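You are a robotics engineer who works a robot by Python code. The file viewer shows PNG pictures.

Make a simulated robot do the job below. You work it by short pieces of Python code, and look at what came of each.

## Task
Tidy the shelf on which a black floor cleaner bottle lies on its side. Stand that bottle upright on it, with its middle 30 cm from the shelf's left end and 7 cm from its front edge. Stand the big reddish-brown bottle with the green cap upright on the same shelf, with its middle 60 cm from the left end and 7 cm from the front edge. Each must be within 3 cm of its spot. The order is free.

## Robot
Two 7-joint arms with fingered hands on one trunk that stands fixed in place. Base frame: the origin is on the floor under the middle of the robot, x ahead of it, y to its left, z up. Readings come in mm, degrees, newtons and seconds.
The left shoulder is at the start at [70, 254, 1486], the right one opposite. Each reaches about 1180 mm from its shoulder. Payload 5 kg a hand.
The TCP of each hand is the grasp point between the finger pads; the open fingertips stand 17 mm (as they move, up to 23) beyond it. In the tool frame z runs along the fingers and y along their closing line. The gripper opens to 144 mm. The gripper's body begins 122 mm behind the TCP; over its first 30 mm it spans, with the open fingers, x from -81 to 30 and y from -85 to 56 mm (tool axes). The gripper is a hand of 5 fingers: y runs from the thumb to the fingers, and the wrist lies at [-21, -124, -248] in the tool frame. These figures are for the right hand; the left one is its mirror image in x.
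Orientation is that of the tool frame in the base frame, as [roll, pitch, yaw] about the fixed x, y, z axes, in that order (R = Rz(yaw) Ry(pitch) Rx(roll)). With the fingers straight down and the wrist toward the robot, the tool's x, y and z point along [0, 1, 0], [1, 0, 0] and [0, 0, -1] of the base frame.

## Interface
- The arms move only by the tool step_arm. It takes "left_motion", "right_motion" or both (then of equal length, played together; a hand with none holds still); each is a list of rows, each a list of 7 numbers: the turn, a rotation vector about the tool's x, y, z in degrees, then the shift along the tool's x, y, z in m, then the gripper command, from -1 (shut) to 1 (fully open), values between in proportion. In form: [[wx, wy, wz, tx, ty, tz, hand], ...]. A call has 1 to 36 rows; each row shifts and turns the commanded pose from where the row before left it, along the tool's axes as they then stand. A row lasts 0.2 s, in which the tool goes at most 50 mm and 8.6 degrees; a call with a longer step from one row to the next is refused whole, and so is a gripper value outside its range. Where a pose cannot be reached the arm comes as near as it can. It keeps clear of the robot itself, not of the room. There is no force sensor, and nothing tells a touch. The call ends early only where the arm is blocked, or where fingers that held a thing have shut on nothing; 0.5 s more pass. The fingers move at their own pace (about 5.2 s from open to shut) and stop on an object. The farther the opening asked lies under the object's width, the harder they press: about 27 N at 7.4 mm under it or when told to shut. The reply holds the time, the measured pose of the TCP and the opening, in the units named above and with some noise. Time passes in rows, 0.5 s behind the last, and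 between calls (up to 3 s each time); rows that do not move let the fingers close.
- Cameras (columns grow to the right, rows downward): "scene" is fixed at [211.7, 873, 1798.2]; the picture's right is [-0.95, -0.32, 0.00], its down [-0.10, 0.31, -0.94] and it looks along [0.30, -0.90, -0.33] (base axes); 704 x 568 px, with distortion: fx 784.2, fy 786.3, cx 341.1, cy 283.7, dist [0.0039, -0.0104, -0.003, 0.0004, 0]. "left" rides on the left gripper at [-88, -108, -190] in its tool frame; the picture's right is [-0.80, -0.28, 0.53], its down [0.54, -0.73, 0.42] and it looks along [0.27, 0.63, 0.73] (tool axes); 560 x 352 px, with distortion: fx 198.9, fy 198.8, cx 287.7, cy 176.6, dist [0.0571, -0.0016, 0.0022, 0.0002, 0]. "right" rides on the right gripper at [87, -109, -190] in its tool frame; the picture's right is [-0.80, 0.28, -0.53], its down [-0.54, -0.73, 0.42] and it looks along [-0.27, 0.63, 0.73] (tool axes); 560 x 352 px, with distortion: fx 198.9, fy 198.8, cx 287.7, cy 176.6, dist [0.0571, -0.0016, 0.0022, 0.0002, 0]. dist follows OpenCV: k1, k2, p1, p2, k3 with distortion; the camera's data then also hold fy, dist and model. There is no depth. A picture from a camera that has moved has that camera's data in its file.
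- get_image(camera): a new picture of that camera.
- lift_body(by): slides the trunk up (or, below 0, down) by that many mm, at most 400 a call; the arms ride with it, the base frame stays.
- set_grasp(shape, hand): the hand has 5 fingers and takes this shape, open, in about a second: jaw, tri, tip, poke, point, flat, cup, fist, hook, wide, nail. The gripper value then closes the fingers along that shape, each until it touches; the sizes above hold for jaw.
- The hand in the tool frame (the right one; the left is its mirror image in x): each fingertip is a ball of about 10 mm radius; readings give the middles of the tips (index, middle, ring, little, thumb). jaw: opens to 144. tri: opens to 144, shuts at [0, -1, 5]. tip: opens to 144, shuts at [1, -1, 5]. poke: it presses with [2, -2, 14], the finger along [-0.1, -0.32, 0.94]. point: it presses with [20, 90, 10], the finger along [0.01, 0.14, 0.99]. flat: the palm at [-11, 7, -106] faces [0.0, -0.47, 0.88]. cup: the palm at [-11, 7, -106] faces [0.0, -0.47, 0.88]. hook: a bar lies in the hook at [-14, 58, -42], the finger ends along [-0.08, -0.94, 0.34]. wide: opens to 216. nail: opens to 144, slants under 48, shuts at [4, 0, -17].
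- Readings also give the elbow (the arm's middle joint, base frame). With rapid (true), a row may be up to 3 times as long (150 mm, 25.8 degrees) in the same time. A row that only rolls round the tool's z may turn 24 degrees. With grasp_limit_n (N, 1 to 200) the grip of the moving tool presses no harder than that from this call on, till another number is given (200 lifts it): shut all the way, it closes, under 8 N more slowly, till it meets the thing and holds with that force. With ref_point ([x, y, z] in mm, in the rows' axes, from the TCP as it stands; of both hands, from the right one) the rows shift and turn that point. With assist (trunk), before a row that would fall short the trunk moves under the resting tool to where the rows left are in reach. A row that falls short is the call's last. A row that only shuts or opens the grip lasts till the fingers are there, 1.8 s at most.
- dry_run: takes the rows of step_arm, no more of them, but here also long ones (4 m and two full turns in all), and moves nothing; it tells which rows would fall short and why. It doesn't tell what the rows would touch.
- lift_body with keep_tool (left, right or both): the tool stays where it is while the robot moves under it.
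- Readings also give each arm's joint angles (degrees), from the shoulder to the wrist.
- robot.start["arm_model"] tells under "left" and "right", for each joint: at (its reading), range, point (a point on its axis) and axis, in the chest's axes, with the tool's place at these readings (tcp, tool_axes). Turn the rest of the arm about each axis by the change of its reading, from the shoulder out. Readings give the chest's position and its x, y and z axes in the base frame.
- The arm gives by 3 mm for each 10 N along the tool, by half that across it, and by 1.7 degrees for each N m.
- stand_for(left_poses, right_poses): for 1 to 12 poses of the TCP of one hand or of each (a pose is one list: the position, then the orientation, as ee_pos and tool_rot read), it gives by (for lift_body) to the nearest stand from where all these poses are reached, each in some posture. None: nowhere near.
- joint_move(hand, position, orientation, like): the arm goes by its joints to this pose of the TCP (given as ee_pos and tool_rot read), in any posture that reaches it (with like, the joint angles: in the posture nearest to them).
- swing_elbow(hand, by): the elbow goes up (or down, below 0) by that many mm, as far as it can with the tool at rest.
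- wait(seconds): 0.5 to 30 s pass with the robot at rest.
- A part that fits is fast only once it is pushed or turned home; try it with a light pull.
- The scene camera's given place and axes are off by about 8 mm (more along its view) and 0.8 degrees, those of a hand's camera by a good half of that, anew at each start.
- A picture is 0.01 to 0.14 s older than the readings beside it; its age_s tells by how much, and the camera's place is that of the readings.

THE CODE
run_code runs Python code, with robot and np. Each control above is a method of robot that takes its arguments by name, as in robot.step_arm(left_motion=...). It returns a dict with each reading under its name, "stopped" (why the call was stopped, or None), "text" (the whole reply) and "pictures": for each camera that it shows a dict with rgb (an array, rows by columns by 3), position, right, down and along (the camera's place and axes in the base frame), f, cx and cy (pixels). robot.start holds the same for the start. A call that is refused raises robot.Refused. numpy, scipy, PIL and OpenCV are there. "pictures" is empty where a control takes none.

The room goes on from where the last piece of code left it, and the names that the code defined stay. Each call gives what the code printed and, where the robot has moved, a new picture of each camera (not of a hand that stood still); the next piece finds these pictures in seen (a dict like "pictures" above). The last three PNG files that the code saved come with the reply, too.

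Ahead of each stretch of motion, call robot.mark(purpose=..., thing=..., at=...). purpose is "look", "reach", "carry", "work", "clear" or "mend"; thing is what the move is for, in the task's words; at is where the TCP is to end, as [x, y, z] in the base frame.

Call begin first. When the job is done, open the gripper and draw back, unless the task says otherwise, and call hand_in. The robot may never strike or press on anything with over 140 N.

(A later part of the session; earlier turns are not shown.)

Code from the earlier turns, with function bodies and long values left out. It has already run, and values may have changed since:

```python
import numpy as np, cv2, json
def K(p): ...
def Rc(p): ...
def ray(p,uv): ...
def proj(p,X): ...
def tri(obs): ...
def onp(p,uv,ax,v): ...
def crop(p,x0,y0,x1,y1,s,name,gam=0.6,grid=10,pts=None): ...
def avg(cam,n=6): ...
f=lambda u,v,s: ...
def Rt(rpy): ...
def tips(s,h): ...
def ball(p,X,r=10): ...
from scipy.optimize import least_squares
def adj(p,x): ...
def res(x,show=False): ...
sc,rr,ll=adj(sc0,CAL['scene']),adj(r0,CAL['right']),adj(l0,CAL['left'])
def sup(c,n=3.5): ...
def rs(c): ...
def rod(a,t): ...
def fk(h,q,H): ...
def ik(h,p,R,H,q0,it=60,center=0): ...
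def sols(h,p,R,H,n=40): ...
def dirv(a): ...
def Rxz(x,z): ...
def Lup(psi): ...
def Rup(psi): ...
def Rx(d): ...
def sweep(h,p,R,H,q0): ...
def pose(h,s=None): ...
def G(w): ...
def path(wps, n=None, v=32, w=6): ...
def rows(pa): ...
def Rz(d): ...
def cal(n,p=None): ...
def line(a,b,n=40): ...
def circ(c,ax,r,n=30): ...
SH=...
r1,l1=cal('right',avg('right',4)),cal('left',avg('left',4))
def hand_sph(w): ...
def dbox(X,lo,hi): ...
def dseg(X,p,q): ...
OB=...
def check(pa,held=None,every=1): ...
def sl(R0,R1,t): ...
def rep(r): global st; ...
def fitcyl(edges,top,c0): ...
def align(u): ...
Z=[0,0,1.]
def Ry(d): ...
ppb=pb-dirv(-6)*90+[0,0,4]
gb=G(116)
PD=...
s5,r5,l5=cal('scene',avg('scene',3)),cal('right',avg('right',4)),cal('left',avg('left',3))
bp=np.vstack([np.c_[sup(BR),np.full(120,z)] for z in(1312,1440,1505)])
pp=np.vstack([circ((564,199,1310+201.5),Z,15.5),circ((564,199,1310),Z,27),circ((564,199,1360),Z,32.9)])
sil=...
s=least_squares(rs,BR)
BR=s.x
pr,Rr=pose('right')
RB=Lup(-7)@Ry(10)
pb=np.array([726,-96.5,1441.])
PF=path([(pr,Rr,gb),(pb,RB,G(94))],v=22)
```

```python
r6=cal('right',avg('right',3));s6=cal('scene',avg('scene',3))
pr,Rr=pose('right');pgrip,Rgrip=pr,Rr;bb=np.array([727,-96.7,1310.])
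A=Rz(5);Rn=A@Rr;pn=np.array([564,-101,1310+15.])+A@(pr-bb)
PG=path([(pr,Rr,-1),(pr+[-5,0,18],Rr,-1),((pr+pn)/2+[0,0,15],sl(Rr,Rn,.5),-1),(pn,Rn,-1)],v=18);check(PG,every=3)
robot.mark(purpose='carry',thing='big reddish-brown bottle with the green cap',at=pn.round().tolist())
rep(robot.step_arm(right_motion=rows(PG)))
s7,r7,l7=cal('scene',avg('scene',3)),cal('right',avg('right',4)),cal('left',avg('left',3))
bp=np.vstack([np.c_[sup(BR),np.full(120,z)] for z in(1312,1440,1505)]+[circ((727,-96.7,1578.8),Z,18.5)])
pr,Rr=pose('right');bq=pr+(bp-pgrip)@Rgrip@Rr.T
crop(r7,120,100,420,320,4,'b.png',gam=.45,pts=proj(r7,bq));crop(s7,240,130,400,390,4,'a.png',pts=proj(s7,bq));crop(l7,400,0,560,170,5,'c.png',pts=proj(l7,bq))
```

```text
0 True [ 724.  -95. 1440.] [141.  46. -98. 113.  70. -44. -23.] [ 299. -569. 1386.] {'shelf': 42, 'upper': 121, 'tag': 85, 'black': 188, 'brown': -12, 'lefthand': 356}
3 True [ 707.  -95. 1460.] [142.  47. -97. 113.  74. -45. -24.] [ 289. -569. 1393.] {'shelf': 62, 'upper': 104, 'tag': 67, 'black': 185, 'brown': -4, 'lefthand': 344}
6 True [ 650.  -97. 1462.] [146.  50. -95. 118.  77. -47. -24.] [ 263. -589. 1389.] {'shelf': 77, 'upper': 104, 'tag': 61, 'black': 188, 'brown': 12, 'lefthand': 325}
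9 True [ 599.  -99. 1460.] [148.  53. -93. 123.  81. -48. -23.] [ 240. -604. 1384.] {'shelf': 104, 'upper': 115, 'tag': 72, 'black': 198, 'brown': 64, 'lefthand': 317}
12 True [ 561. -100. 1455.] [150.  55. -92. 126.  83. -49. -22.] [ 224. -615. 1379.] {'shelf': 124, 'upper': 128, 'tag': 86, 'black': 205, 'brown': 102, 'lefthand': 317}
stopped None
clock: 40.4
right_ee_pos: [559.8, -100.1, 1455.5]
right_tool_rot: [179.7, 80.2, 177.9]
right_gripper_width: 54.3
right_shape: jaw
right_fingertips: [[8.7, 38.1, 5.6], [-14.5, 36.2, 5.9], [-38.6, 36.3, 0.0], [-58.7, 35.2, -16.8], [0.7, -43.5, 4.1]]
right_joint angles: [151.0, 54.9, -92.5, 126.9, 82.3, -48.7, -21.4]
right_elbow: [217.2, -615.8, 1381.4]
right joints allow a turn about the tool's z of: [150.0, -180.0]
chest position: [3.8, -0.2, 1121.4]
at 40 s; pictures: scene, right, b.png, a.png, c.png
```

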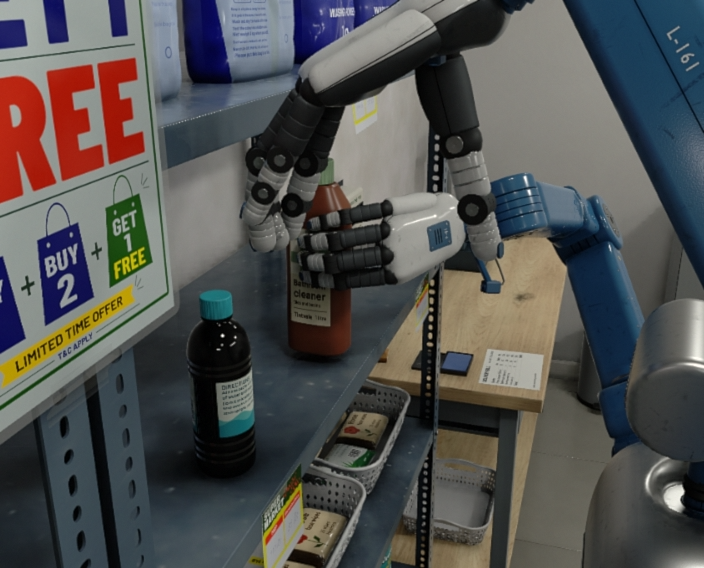

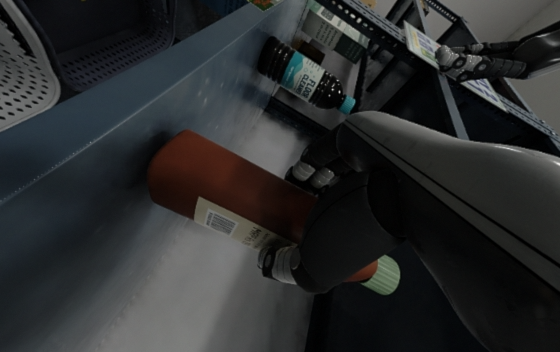

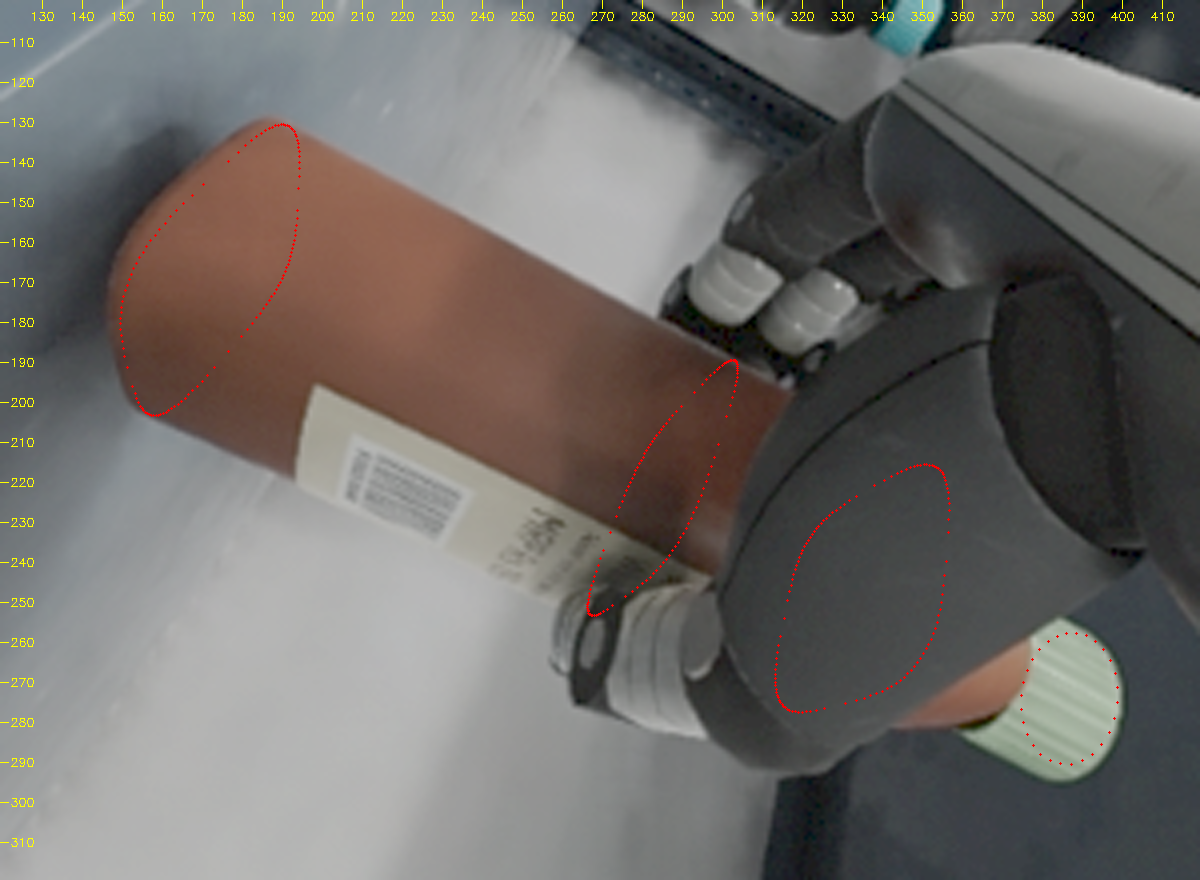

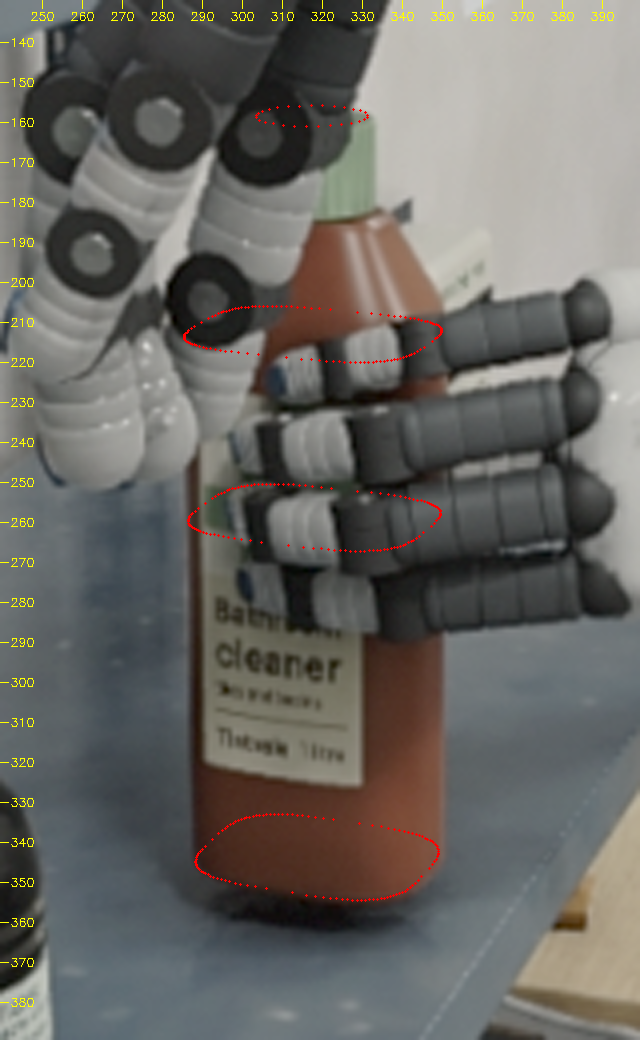

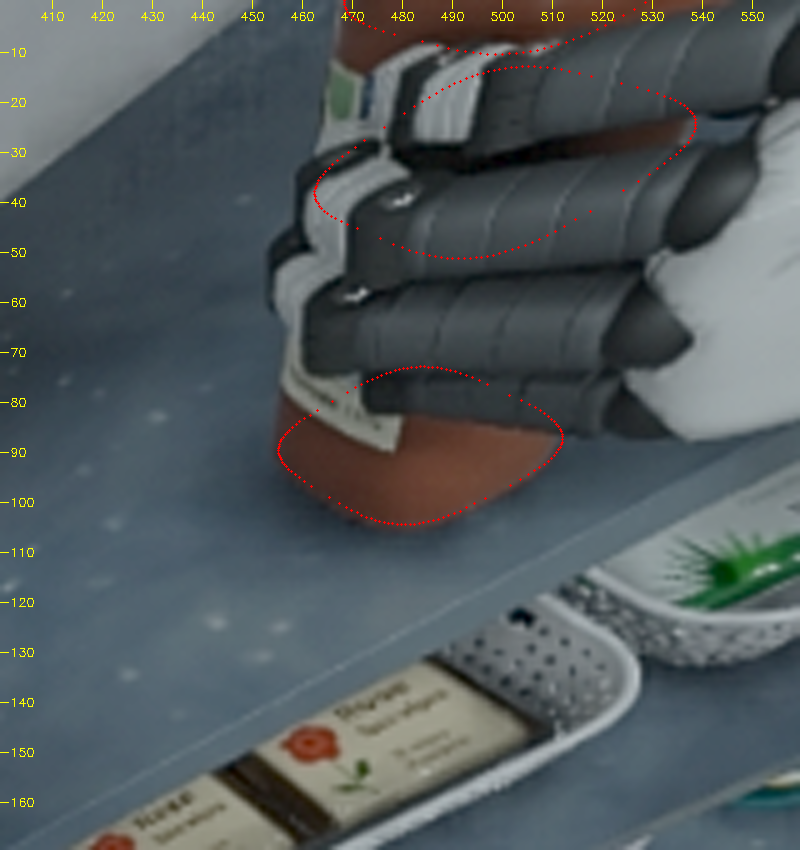

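```python
pr,Rr=pose('right');pn=np.array([pr[0]+2.5,pr[1],pgrip[2]-1])
robot.mark(purpose='carry',thing='big reddish-brown bottle with the green cap',at=pn.round().tolist())
rep(robot.step_arm(right_motion=rows(path([(pr,Rr,-1),(pn,Rr,-1)],n=4))))
robot.mark(purpose='clear',thing='big reddish-brown bottle with the green cap',at=pn.round().tolist())
rep(robot.step_arm(right_motion=[[0,0,0,0,0,0,G(112)]]))
pr,Rr=pose('right');PH=path([(pr,Rr,G(112)),(pr+[-55,0,12],Rr,G(130)),(pr+[-125,-8,50],Rr@Ry(6),1)],v=25)
OB['brown']=lambda X:dbox(X,(522,-135,1310),(606,-67,1580));check(PH);print(robot.dry_run(right_motion=rows(PH))['text'][:60])
```

```text
stopped None
clock: 41.5
right_ee_pos: [561.5, -99.6, 1439.8]
right_tool_rot: [179.1, 80.3, 177.3]
right_gripper_width: 54.3
right_shape: jaw
right_fingertips: [[9.2, 35.8, 6.1], [-14.5, 36.2, 5.9], [-39.0, 36.8, -0.4], [-59.3, 36.2, -17.6], [-1.1, -43.1, 3.8]]
right_joint angles: [149.9, 55.5, -92.7, 128.7, 79.8, -48.4, -19.6]
right_elbow: [218.2, -618.3, 1374.1]
right joints allow a turn about the tool's z of: [150.0, -190.0]
chest position: [3.6, -0.0, 1121.5]
stopped None
clock: 43.3
right_ee_pos: [562.7, -100.9, 1438.1]
right_tool_rot: [179.7, 80.3, 177.9]
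right_gripper_width: 113.0
right_shape: jaw
right_fingertips: [[8.5, 66.3, 6.0], [-16.2, 66.0, 4.4], [-38.9, 67.3, 2.2], [-60.1, 66.8, -21.1], [0.0, -67.5, 4.5]]
right_joint angles: [149.8, 55.6, -92.7, 128.8, 79.7, -48.4, -19.8]
right_elbow: [218.2, -618.3, 1374.1]
right joints allow a turn about the tool's z of: [150.0, -190.0]
chest position: [3.1, -0.2, 1121.4]
0 True [ 563. -101. 1438.] [150.  56. -93. 129.  80. -48. -20.] [ 223. -621. 1372.] {'shelf': 108, 'upper': 145, 'tag': 102, 'black': 180, 'brown': 15, 'lefthand': 313}
1 True [ 554. -101. 1439.] [150.  56. -92. 129.  81. -49. -19.] [ 219. -622. 1373.] {'shelf': 109, 'upper': 145, 'tag': 103, 'black': 181, 'brown': 17, 'lefthand': 310}
2 True [ 537. -101. 1442.] [152.  56. -92. 130.  82. -50. -19.] [ 212. -623. 1375.] {'shelf': 112, 'upper': 147, 'tag': 105, 'black': 183, 'brown': 23, 'lefthand': 303}
3 True [ 517. -101. 1447.] [153.  56. -90. 131.  84. -51. -19.] [ 203. -624. 1378.] {'shelf': 117, 'upper': 149, 'tag': 109, 'black': 185, 'brown': 29, 'lefthand': 296}
4 True [ 497. -101. 1454.] [155.  57. -89. 131.  87. -53. -18.] [ 194. -625. 1381.] {'shelf': 124, 'upper': 148, 'tag': 108, 'black': 189, 'brown': 33, 'lefthand': 291}
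5 True [ 478. -103. 1462.] [157.  57. -88. 131.  91. -54. -19.] [ 186. -625. 1385.] {'shelf': 132, 'upper': 144, 'tag': 103, 'black': 196, 'brown': 43, 'lefthand': 288}
6 True [ 459. -105. 1473.] [158.  56. -87. 129.  96. -57. -21.] [ 178. -623. 1390.] {'shelf': 145, 'upper': 137, 'tag': 95, 'black': 203, 'brown': 55, 'lefthand': 286}
7 True [ 445. -108. 1483.] [160.  56. -86. 127. 100. -59. -22.] [ 173. -621. 1395.] {'shelf': 157, 'upper': 131, 'tag': 89, 'black': 209, 'brown': 65, 'lefthand': 286}
8 True [ 438. -109. 1488.] [160.  56. -85. 126. 102. -60. -23.] [ 171. -620. 1398.] {'shelf': 164, 'upper': 128, 'tag': 87, 'black': 213, 'brown': 70, 'lefthand': 286}
every row is in reach
right fingertips at the last pose, as
at 43 s; pictures: scene, right
```

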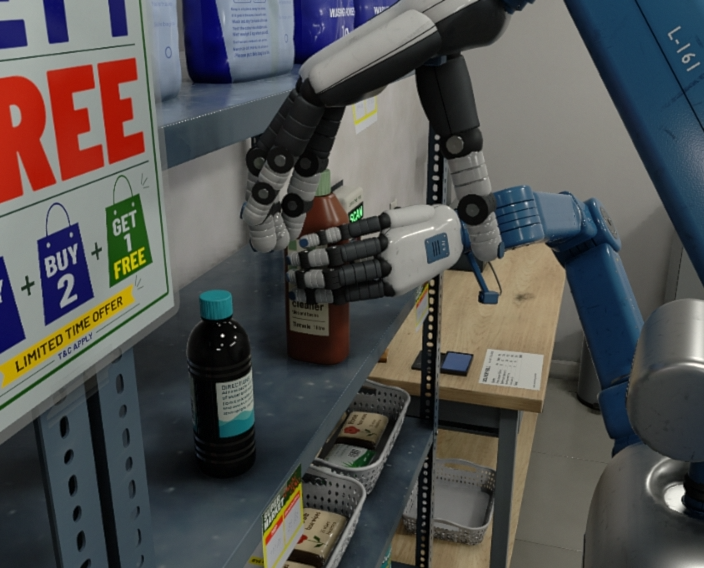

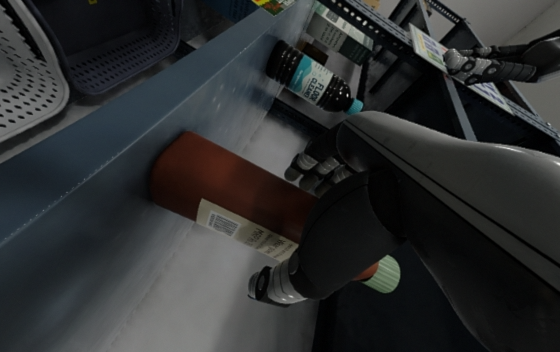

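```python
robot.mark(purpose='clear',thing='big reddish-brown bottle with the green cap',at=PH[-1][0].round().tolist())
rep(robot.step_arm(right_motion=rows(PH)))
s8,r8,l8=cal('scene',avg('scene',3)),cal('right',avg('right',3)),cal('left',avg('left',3))
bt=np.array([564,-101,BR[2],BR[3],-2]);bq=np.vstack([np.c_[sup(bt),np.full(120,z)] for z in(1312,1505)]+[circ((564,-101,1578.8),Z,18.5),pp,SH[:140]])
crop(s8,160,140,420,500,3,'a.png',grid=20,pts=proj(s8,bq));crop(l8,280,0,560,250,4,'b.png',grid=20,pts=proj(l8,bq))
```

```text
stopped None
clock: 46.0
right_ee_pos: [439.2, -109.0, 1488.4]
right_tool_rot: [-178.7, 74.2, 179.5]
right_gripper_width: 135.8
right_shape: jaw
right_fingertips: [[9.0, 81.5, 4.4], [-15.9, 82.6, 6.5], [-39.4, 83.0, -0.3], [-61.4, 80.1, -26.8], [0.5, -82.2, 3.0]]
right_joint angles: [150.5, 54.2, -73.8, 125.4, 98.8, -65.7, -21.8]
right_elbow: [211.4, -612.6, 1388.2]
right joints allow a turn about the tool's z of: [90.0, -130.0]
chest position: [2.6, -0.6, 1121.7]
at 54 s; pictures: scene, right, a.png, b.png
```

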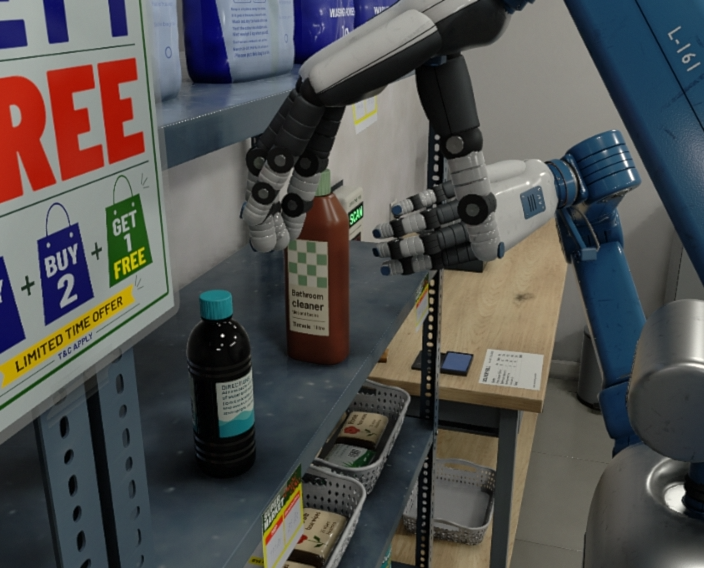

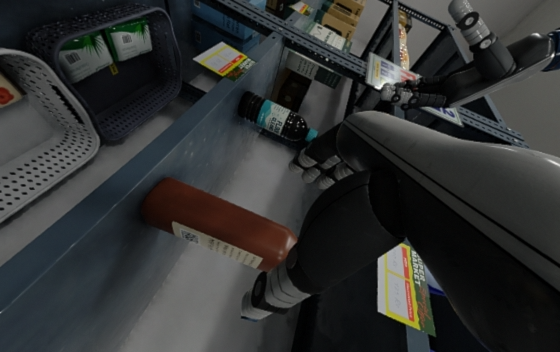

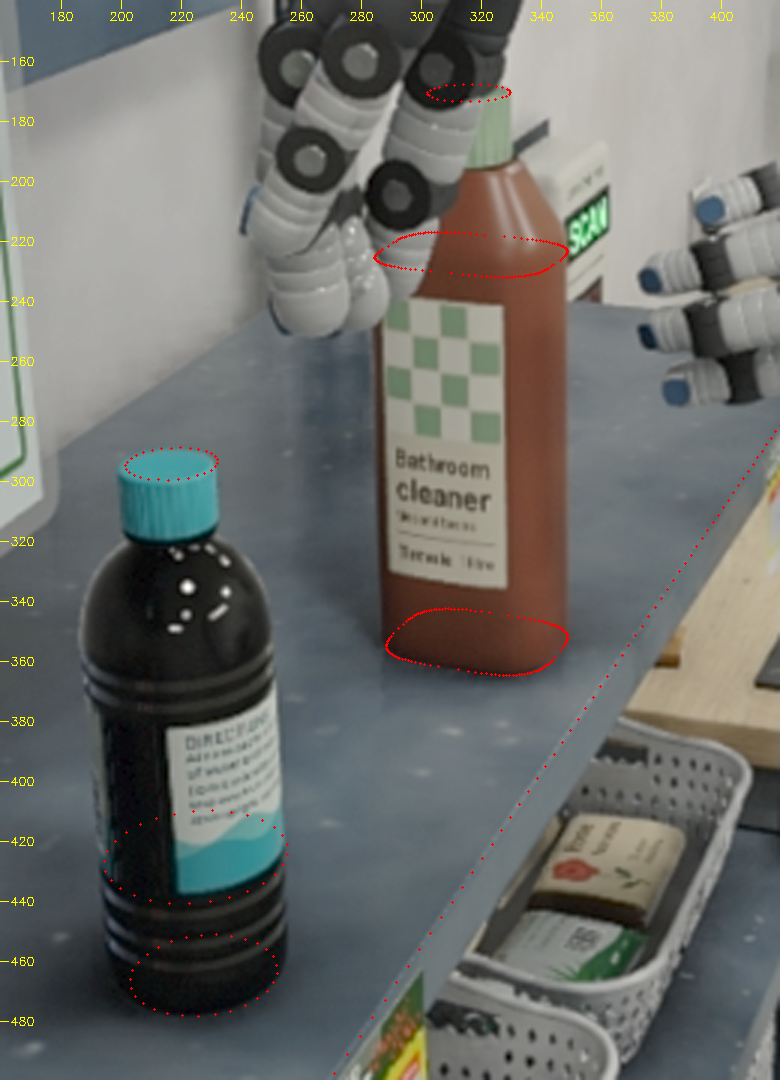

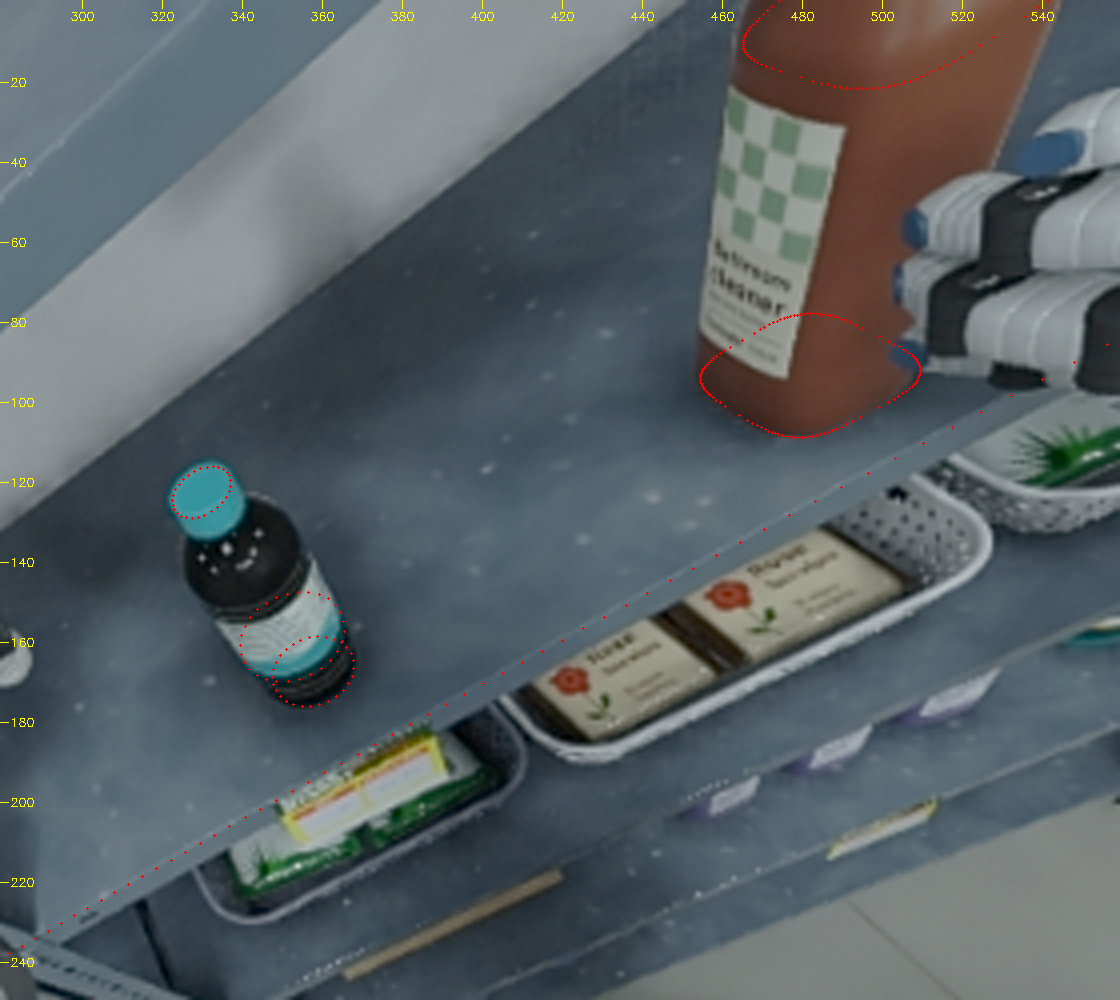

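Request:
hand_in()

```text
Handed in.
```

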